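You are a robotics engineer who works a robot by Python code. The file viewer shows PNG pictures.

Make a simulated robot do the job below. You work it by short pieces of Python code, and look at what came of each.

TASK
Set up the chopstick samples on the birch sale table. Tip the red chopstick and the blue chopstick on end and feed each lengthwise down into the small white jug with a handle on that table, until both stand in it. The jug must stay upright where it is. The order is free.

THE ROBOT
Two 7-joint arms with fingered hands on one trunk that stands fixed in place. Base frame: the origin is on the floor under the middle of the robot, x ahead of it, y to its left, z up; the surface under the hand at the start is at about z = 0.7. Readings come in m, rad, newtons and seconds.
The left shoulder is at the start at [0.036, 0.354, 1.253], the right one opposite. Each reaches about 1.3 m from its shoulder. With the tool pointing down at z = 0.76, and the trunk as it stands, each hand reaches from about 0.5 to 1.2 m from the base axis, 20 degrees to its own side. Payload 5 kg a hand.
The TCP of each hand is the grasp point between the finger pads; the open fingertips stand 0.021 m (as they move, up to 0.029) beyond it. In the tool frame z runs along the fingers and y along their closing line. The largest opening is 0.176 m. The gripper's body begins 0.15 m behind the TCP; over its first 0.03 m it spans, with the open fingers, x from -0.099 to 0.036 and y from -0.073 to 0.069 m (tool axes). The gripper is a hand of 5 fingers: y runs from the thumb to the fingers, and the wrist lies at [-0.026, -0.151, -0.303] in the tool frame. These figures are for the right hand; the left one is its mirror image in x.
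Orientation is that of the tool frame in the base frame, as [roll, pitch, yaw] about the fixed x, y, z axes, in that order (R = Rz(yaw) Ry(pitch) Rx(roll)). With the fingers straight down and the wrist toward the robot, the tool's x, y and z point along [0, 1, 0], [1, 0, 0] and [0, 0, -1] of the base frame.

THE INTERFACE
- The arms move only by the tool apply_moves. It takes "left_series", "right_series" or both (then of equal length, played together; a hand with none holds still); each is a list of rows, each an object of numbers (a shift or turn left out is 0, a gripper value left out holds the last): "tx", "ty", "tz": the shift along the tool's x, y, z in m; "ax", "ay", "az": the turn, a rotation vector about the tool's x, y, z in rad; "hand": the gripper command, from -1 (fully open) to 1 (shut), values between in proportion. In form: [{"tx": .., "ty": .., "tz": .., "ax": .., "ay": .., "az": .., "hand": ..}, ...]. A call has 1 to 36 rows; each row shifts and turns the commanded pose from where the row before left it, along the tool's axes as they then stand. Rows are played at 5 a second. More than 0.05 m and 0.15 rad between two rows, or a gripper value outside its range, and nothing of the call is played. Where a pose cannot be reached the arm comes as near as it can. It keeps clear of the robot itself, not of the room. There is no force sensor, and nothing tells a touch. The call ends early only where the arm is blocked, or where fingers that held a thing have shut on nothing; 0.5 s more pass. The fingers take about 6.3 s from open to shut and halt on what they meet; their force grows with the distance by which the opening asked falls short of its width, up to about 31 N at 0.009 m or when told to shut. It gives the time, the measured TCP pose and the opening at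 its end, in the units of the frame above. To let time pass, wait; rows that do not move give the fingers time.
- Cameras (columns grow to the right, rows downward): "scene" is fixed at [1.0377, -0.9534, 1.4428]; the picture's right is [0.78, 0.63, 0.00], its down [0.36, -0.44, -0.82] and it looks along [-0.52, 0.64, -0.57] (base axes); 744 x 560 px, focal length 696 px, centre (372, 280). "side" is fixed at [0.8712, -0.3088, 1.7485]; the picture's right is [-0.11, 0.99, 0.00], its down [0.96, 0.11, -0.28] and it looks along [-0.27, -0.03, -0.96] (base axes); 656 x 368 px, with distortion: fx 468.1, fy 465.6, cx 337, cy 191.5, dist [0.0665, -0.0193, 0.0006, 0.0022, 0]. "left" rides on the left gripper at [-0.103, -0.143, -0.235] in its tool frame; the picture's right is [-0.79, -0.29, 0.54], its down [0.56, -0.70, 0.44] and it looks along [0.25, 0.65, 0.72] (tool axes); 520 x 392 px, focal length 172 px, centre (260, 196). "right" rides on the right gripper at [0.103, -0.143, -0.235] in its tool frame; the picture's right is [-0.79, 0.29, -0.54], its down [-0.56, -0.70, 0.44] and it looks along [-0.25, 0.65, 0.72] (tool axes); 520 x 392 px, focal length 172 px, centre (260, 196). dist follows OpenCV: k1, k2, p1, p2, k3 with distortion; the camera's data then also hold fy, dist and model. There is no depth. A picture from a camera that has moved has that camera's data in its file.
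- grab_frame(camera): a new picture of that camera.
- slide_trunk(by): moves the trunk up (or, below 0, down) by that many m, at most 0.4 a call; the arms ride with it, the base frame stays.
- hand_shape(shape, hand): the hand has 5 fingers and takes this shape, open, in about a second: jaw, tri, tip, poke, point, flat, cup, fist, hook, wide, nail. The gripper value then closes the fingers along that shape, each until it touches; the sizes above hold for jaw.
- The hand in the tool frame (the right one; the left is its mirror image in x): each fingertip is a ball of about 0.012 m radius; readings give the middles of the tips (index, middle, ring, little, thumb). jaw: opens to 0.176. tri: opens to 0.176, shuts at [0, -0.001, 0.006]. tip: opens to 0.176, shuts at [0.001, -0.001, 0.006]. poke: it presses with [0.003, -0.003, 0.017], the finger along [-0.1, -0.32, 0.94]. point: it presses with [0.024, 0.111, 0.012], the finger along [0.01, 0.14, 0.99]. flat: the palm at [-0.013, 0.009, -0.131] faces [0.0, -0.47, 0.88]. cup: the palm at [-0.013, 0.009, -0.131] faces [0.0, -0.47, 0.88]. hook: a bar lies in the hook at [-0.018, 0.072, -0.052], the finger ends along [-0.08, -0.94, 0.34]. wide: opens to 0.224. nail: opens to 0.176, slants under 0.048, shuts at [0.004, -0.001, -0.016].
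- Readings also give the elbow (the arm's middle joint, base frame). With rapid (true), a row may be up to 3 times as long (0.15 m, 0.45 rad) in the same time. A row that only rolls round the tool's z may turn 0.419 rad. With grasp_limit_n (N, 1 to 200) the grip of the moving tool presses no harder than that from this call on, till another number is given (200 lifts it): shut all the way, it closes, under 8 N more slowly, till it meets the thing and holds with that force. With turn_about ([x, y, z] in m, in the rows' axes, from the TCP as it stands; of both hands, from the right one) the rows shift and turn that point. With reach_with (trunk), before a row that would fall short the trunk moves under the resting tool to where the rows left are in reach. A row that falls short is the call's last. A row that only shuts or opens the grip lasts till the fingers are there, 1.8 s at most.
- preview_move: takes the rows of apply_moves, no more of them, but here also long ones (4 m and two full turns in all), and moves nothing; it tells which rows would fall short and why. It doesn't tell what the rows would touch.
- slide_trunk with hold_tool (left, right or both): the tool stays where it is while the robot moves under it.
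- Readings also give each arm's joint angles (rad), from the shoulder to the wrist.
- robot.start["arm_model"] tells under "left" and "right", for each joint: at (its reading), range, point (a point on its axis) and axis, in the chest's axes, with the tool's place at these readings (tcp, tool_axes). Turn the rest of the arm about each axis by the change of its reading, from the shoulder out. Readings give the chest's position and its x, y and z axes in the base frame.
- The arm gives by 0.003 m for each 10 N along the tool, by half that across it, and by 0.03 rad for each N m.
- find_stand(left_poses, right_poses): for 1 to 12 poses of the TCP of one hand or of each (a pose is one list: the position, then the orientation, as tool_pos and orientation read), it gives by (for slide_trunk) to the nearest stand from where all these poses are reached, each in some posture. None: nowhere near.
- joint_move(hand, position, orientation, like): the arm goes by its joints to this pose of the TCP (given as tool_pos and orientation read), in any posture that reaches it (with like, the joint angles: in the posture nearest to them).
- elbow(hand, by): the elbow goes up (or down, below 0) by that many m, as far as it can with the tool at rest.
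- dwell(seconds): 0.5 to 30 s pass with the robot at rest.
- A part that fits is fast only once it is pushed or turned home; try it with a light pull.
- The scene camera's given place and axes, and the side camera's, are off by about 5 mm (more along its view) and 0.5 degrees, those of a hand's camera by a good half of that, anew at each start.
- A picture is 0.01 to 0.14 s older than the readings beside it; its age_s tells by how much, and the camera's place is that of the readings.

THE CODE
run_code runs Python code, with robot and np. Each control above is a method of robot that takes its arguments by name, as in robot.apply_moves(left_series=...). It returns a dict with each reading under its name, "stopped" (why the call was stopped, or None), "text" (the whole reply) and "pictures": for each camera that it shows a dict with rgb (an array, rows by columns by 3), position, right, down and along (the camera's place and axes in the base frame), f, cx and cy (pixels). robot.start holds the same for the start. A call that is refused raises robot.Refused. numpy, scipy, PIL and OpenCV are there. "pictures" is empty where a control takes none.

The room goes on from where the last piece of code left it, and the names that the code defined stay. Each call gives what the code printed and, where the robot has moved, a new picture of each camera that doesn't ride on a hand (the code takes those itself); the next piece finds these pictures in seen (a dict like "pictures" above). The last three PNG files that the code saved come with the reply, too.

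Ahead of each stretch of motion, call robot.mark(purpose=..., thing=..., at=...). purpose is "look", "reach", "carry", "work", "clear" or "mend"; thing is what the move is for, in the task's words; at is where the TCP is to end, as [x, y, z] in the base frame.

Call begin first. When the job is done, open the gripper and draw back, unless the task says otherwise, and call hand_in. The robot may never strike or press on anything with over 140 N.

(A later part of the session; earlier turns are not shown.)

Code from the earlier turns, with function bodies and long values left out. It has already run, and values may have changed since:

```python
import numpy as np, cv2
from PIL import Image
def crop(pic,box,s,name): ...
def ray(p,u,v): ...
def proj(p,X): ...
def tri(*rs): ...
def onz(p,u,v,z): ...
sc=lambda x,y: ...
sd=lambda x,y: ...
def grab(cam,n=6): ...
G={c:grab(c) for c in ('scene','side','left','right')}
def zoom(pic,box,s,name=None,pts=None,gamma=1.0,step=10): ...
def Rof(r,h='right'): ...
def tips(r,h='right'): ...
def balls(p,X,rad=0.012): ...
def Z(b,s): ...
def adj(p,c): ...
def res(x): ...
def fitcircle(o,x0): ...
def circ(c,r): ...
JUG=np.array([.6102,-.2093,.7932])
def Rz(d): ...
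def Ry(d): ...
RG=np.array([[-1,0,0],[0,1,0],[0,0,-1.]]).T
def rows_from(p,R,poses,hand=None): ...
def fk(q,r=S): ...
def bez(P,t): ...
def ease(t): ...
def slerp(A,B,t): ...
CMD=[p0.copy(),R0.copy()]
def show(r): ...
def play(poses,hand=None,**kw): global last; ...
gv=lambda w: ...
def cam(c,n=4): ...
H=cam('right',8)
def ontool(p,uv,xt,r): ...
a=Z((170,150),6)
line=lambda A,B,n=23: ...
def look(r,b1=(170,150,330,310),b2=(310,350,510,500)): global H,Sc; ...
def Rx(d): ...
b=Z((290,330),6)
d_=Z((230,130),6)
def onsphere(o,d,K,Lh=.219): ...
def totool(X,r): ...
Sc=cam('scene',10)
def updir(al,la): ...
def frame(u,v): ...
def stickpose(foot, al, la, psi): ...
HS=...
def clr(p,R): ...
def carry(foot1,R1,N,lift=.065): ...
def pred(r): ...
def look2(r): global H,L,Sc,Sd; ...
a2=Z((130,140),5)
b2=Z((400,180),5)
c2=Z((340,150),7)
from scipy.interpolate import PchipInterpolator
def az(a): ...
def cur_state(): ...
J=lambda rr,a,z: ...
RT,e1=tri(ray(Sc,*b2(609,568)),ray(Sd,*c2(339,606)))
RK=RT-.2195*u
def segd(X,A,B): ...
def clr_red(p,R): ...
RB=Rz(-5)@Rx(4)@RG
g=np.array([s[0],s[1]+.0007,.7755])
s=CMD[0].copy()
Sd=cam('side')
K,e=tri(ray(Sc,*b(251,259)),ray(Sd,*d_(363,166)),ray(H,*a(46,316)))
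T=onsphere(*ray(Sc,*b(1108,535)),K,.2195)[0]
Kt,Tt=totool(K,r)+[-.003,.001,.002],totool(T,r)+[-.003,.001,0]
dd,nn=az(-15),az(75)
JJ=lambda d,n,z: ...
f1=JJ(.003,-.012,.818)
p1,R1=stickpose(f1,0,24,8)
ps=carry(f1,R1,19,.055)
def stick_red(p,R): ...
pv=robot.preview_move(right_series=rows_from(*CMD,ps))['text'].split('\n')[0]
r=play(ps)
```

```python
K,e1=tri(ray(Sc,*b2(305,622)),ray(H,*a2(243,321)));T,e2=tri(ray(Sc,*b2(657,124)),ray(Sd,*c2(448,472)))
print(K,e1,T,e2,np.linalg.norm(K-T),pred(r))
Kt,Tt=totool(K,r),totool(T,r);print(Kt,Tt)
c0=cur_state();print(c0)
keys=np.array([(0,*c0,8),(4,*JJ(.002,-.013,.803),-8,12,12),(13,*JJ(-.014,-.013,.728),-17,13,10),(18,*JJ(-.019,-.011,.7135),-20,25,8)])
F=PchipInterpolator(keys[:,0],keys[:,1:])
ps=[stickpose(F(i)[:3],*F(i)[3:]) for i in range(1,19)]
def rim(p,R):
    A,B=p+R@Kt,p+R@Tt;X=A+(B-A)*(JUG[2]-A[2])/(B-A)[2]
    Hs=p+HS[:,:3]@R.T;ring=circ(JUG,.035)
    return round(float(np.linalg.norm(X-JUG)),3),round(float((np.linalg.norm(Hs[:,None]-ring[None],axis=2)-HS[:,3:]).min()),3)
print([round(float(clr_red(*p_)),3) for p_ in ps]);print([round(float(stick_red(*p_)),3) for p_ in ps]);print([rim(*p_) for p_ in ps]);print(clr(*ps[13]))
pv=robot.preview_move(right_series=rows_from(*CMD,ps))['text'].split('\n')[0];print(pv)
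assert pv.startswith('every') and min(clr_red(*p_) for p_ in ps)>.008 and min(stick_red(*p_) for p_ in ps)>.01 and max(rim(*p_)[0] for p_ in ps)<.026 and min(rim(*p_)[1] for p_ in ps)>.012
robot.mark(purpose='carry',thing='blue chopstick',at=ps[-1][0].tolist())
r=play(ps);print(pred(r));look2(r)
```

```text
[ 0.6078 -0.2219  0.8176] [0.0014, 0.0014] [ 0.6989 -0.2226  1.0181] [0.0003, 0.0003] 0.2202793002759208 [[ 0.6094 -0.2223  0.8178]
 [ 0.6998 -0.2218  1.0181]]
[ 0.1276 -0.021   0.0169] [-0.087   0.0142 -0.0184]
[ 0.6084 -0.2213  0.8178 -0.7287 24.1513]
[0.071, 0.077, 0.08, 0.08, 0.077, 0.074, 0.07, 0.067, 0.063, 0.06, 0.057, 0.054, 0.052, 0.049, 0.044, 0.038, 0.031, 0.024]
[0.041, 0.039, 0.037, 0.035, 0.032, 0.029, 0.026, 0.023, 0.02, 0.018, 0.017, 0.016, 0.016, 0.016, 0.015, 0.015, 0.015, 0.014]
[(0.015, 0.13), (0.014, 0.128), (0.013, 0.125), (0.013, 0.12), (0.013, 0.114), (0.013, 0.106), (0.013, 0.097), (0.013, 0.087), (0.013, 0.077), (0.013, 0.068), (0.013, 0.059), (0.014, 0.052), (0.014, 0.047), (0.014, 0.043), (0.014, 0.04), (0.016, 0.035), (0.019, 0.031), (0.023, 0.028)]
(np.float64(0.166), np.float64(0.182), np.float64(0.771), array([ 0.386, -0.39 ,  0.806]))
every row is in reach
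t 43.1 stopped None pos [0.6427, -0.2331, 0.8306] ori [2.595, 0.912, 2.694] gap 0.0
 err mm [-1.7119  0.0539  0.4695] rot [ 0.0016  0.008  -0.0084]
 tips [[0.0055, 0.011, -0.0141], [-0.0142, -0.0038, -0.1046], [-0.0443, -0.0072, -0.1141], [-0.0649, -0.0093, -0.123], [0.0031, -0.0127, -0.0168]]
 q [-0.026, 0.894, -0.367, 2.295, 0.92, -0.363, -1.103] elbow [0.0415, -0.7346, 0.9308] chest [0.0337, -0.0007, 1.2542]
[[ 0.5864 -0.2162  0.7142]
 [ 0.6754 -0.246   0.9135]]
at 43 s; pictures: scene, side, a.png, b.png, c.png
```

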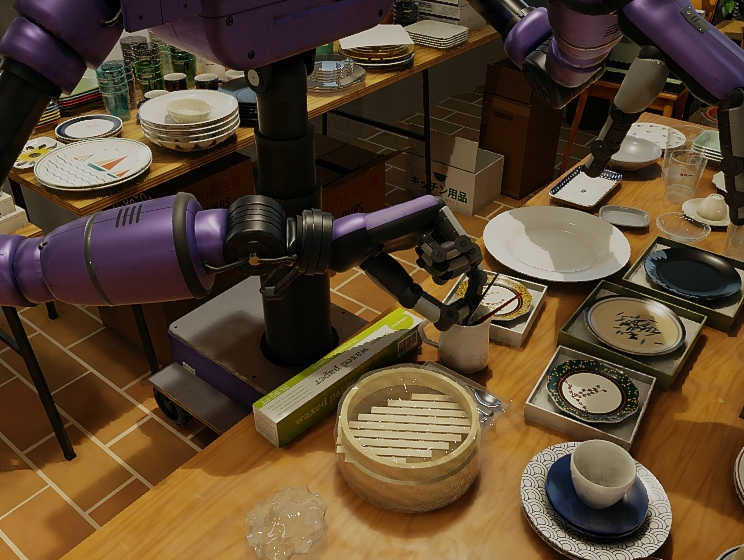

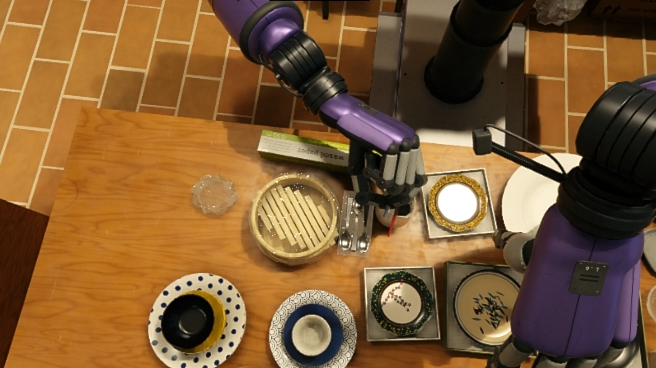

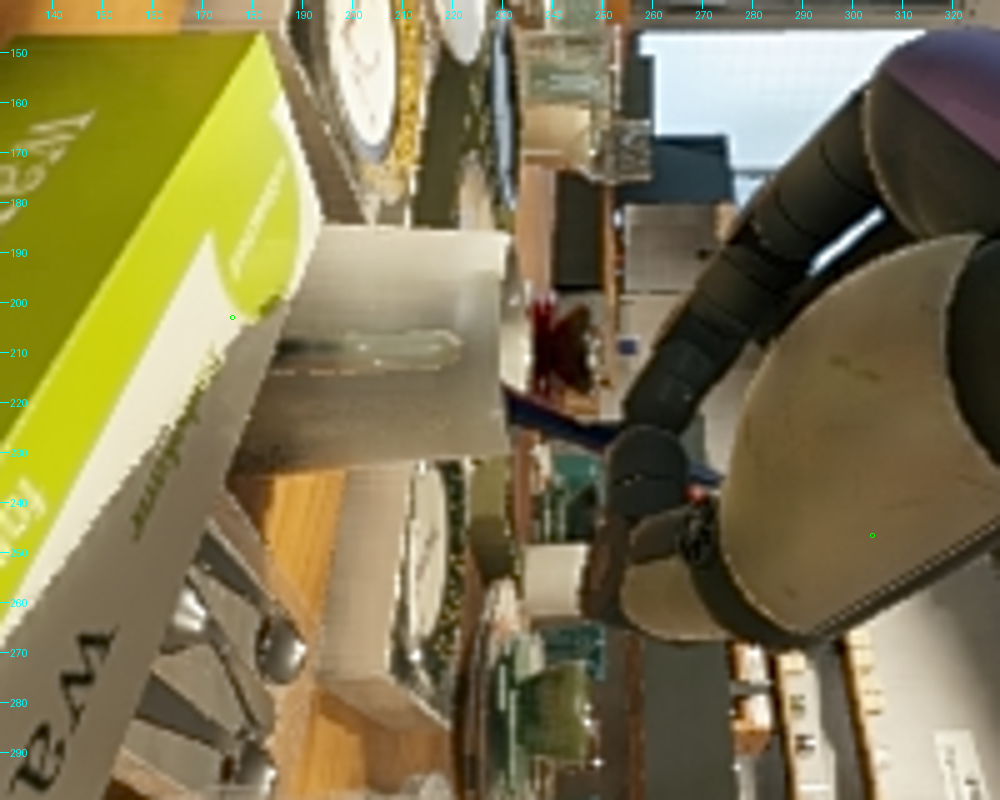

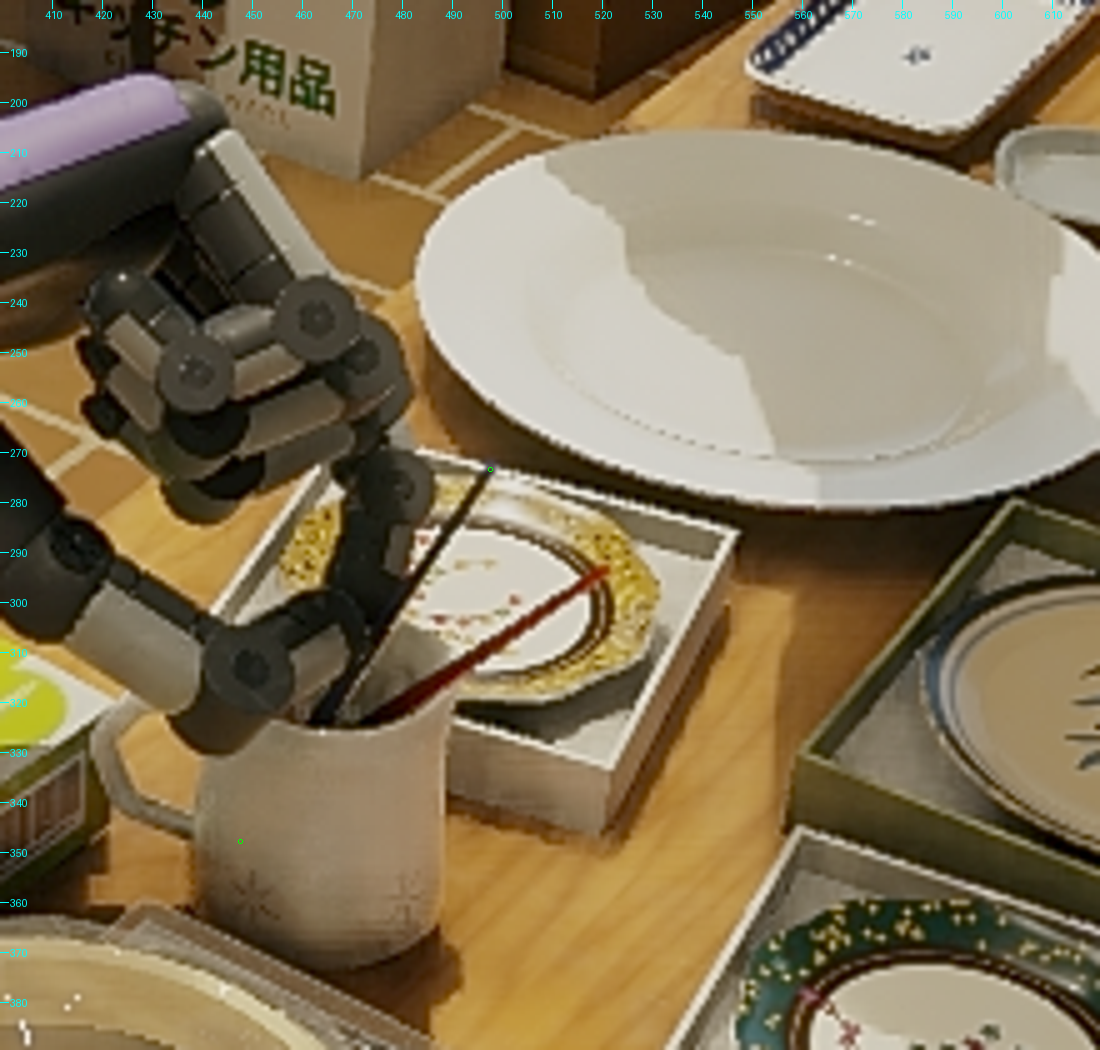

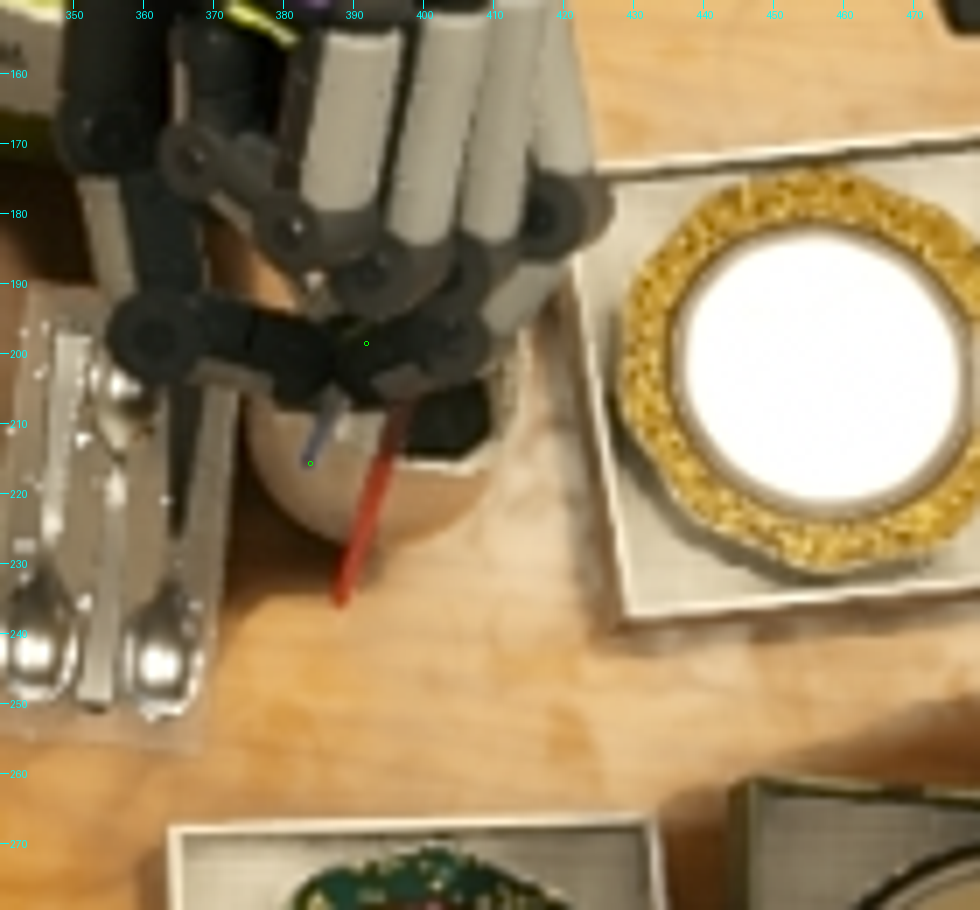

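```python
s=CMD[0].copy();Rr=CMD[1].copy();e=np.array([.60,-.42,1.01]);Re=slerp(Rr,RG,.45)
N=16
ps=[(s,Rr)]+[(bez([s,s-.09*Rr[:,2],e+[-.01,.09,-.03],e],ease((i+1)/N)),slerp(Rr,Re,ease((i-2)/(N-3)))) for i in range(N)]
hand=[gv(.022)]*4+[-1.]*(len(ps)-4)
print([round(float(clr_red(*p_)),3) for p_ in ps])
pv=robot.preview_move(right_series=rows_from(*CMD,ps,hand))['text'].split('\n')[0];print(pv)
assert pv.startswith('every')
robot.mark(purpose='clear',thing='blue chopstick',at=e.tolist())
r=play(ps,hand)
H=cam('right',8);Sc=cam('scene');Sd=cam('side');L=cam('left',6)
zoom(L,(370,230,520,392),6,'a.png',None,.8);zoom(Sc,(400,250,560,390),7,'b.png',None,.7);zoom(Sd,(340,150,480,280),7,'c.png',None,.7)
```

```text
[0.024, 0.027, 0.035, 0.048, 0.063, 0.081, 0.099, 0.118, 0.136, 0.152, 0.167, 0.182, 0.197, 0.21, 0.219, 0.226, 0.228]
every row is in reach
t 48.0 stopped None pos [0.5977, -0.4187, 1.0121] ori [2.933, 0.524, 2.99] gap 0.1669
 err mm [-2.3  1.3  2.1] rot [0.0032 0.0051 0.0006]
 tips [[0.0, 0.0972, 0.0067], [-0.0159, -0.0062, -0.0815], [-0.0428, -0.013, -0.0966], [-0.0639, -0.0146, -0.1074], [0.0, -0.1018, 0.0043]]
 q [-0.171, 1.401, 0.354, 2.258, 1.916, -0.864, -1.154] elbow [0.0551, -0.8475, 1.174] chest [0.0342, -0.0015, 1.2527]
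at 49 s; pictures: scene, side, a.png, b.png, c.png
```

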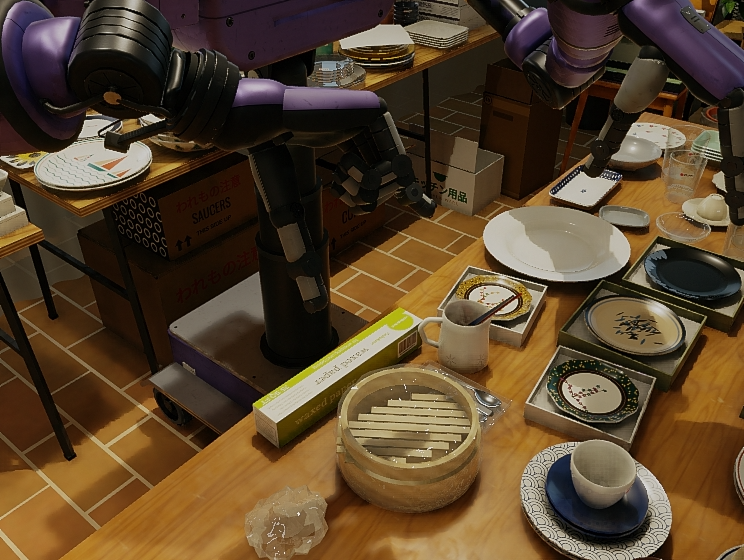

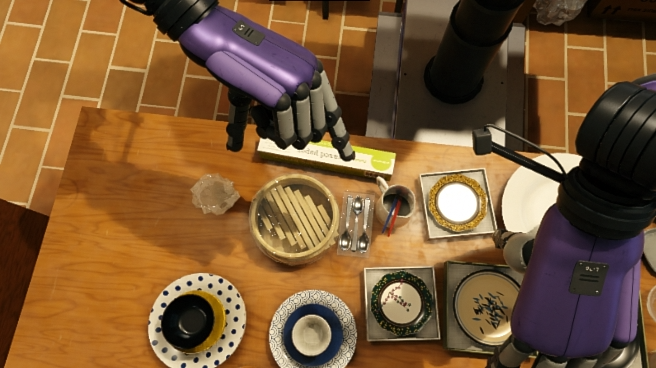

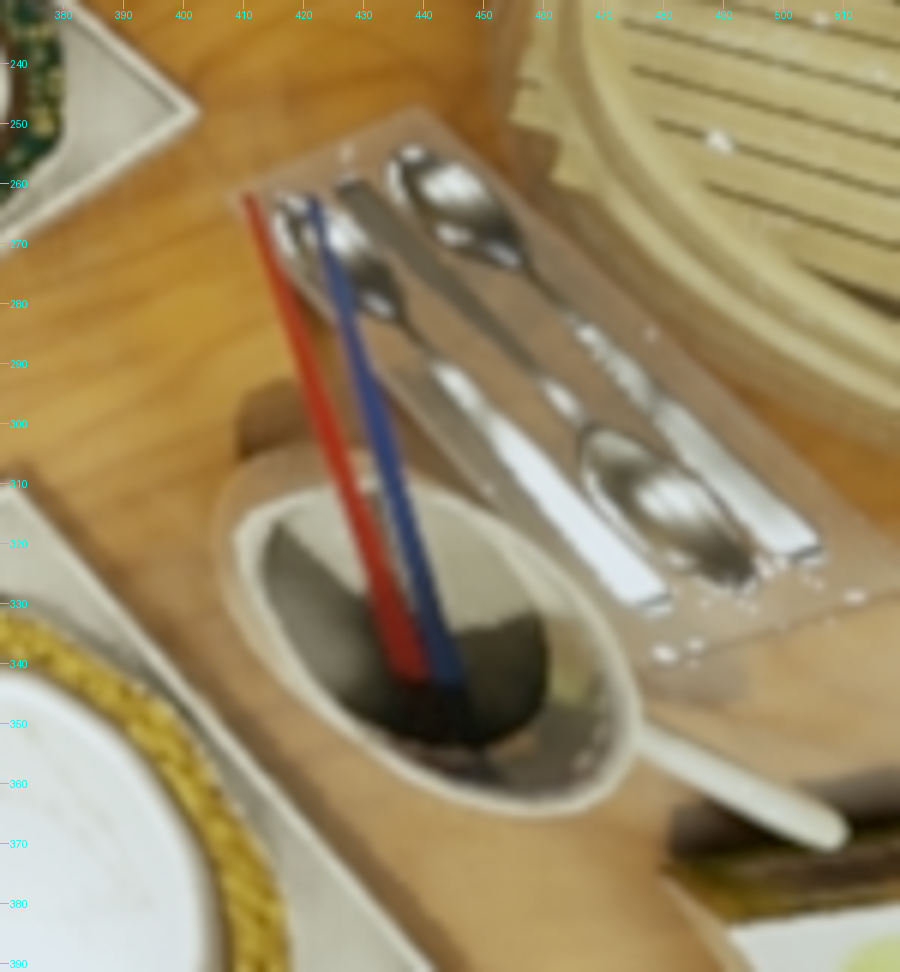

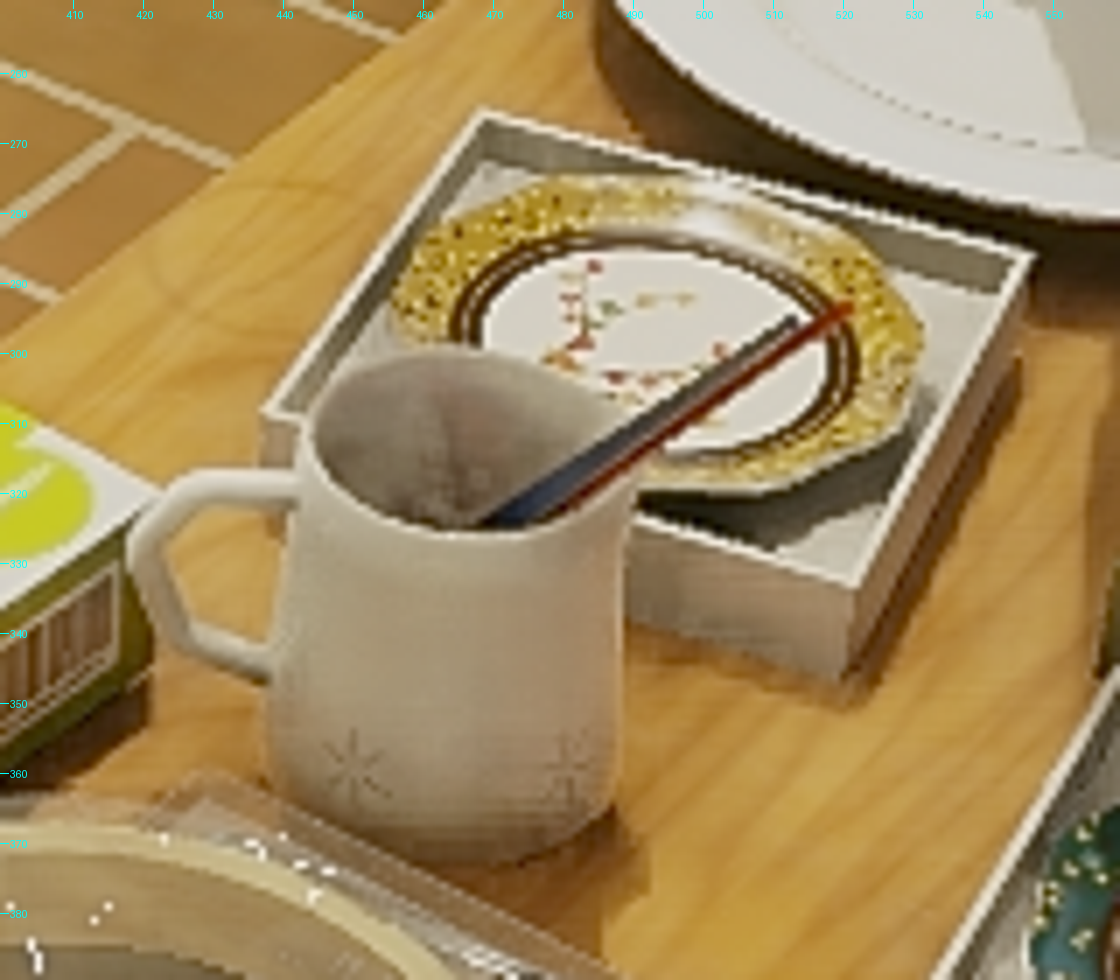

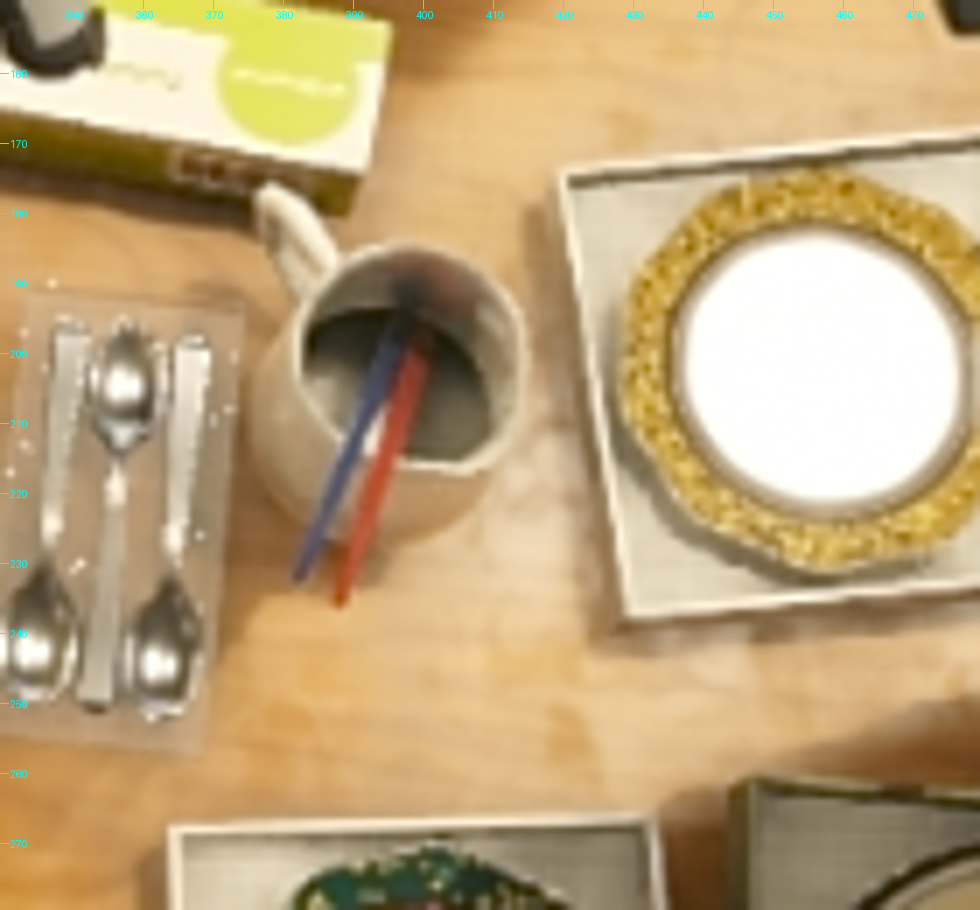

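```python
robot.dwell(seconds=1.0)
Sc2=cam('scene');Sd2=cam('side')
print('change at jug',np.abs(Sc2['rgb'][285:375,410:530].astype(int)-Sc['rgb'][285:375,410:530]).mean())
b3=Z((400,250),7)
for n,p_,q_,m_ in (('red',(853,305),(340,606),(383,460)),('blue',(797,319),(298,581),(352,438))):
    T,e=tri(ray(Sc2,*b3(*p_)),ray(Sd2,*c2(*q_)));M=onz(Sd2,*c2(*m_),.795);u=(T-M)/np.linalg.norm(T-M)
    print(n,'top',T,'foot',T-.2195*u,'lean',np.degrees(np.arccos(u[2])))
Image.fromarray(((Sc2['rgb'].astype(int)+G['scene']['rgb'])//2).astype(np.uint8)).crop((230,200,744,560)).resize((1285,900),Image.BICUBIC).save('a.png')
zoom(Sd2,(340,150,480,280),7,'c.png',None,.7)
```

```text
change at jug 0.4255864197530864
red top [ 0.7077 -0.2328  0.8874] foot [ 0.5849 -0.1996  0.7085] lean 35.419209001265514
blue top [ 0.7021 -0.2446  0.888 ] foot [ 0.5801 -0.2076  0.7094] lean 35.50205864069326
at 52 s; pictures: scene, side, a.png, c.png
```

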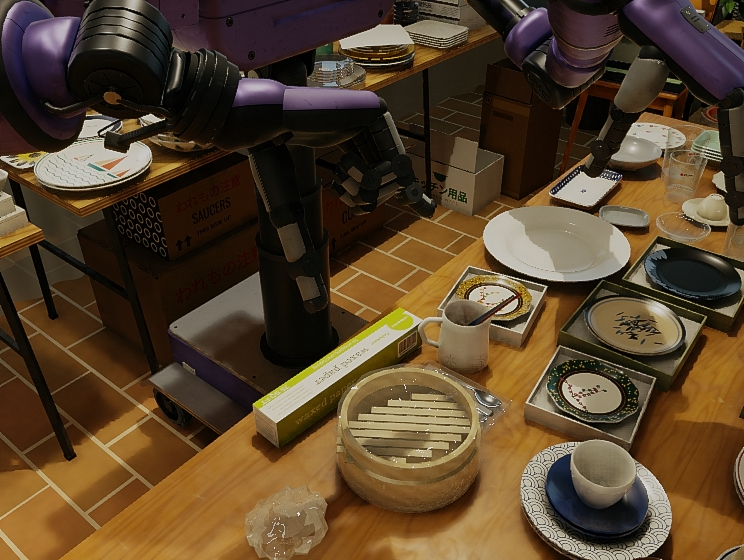

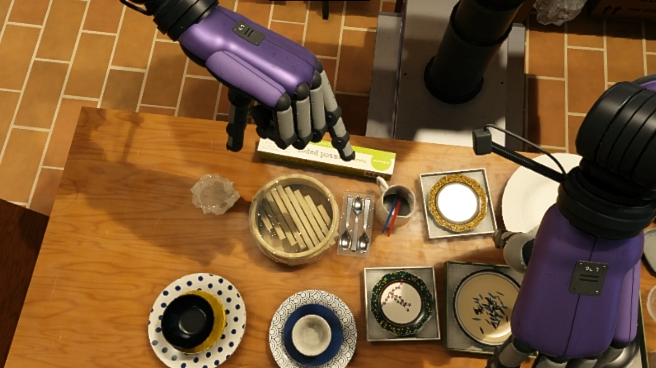

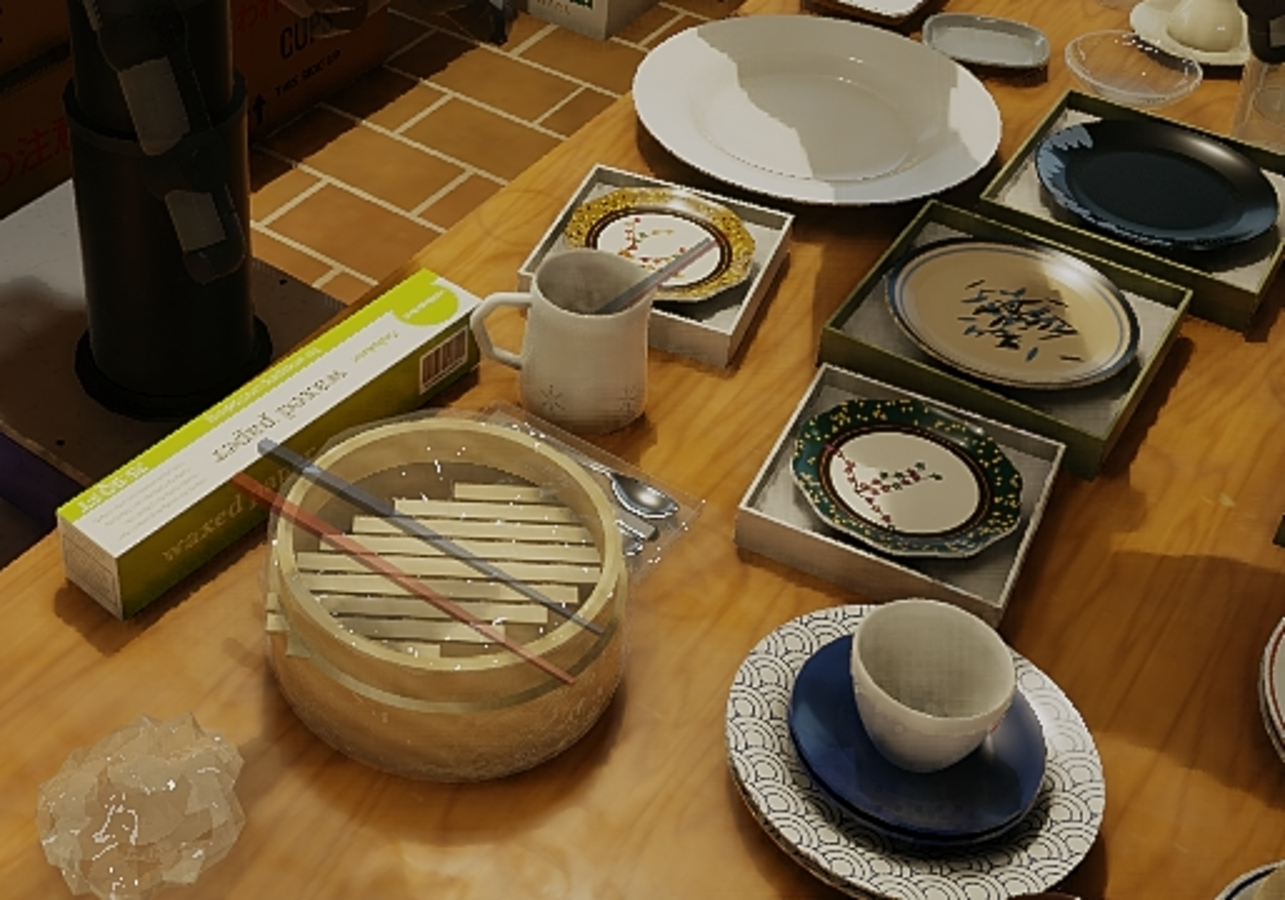

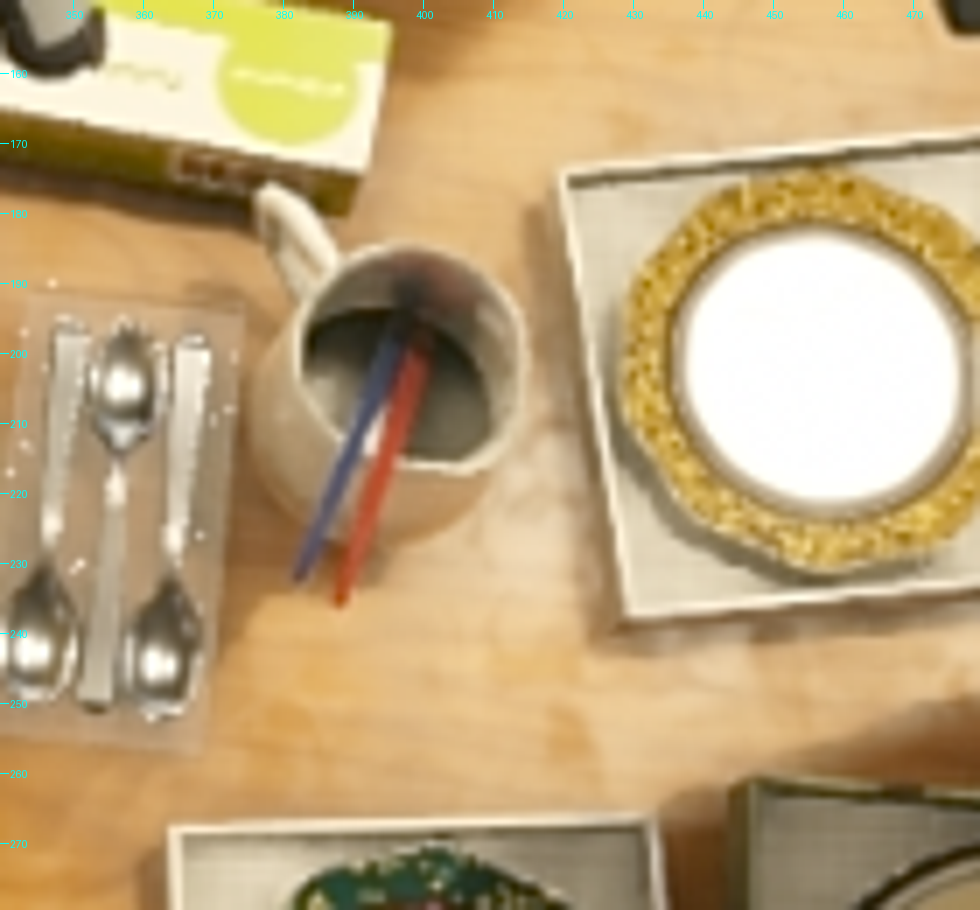

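Request:
hand_in()

```text
Handed in.
```

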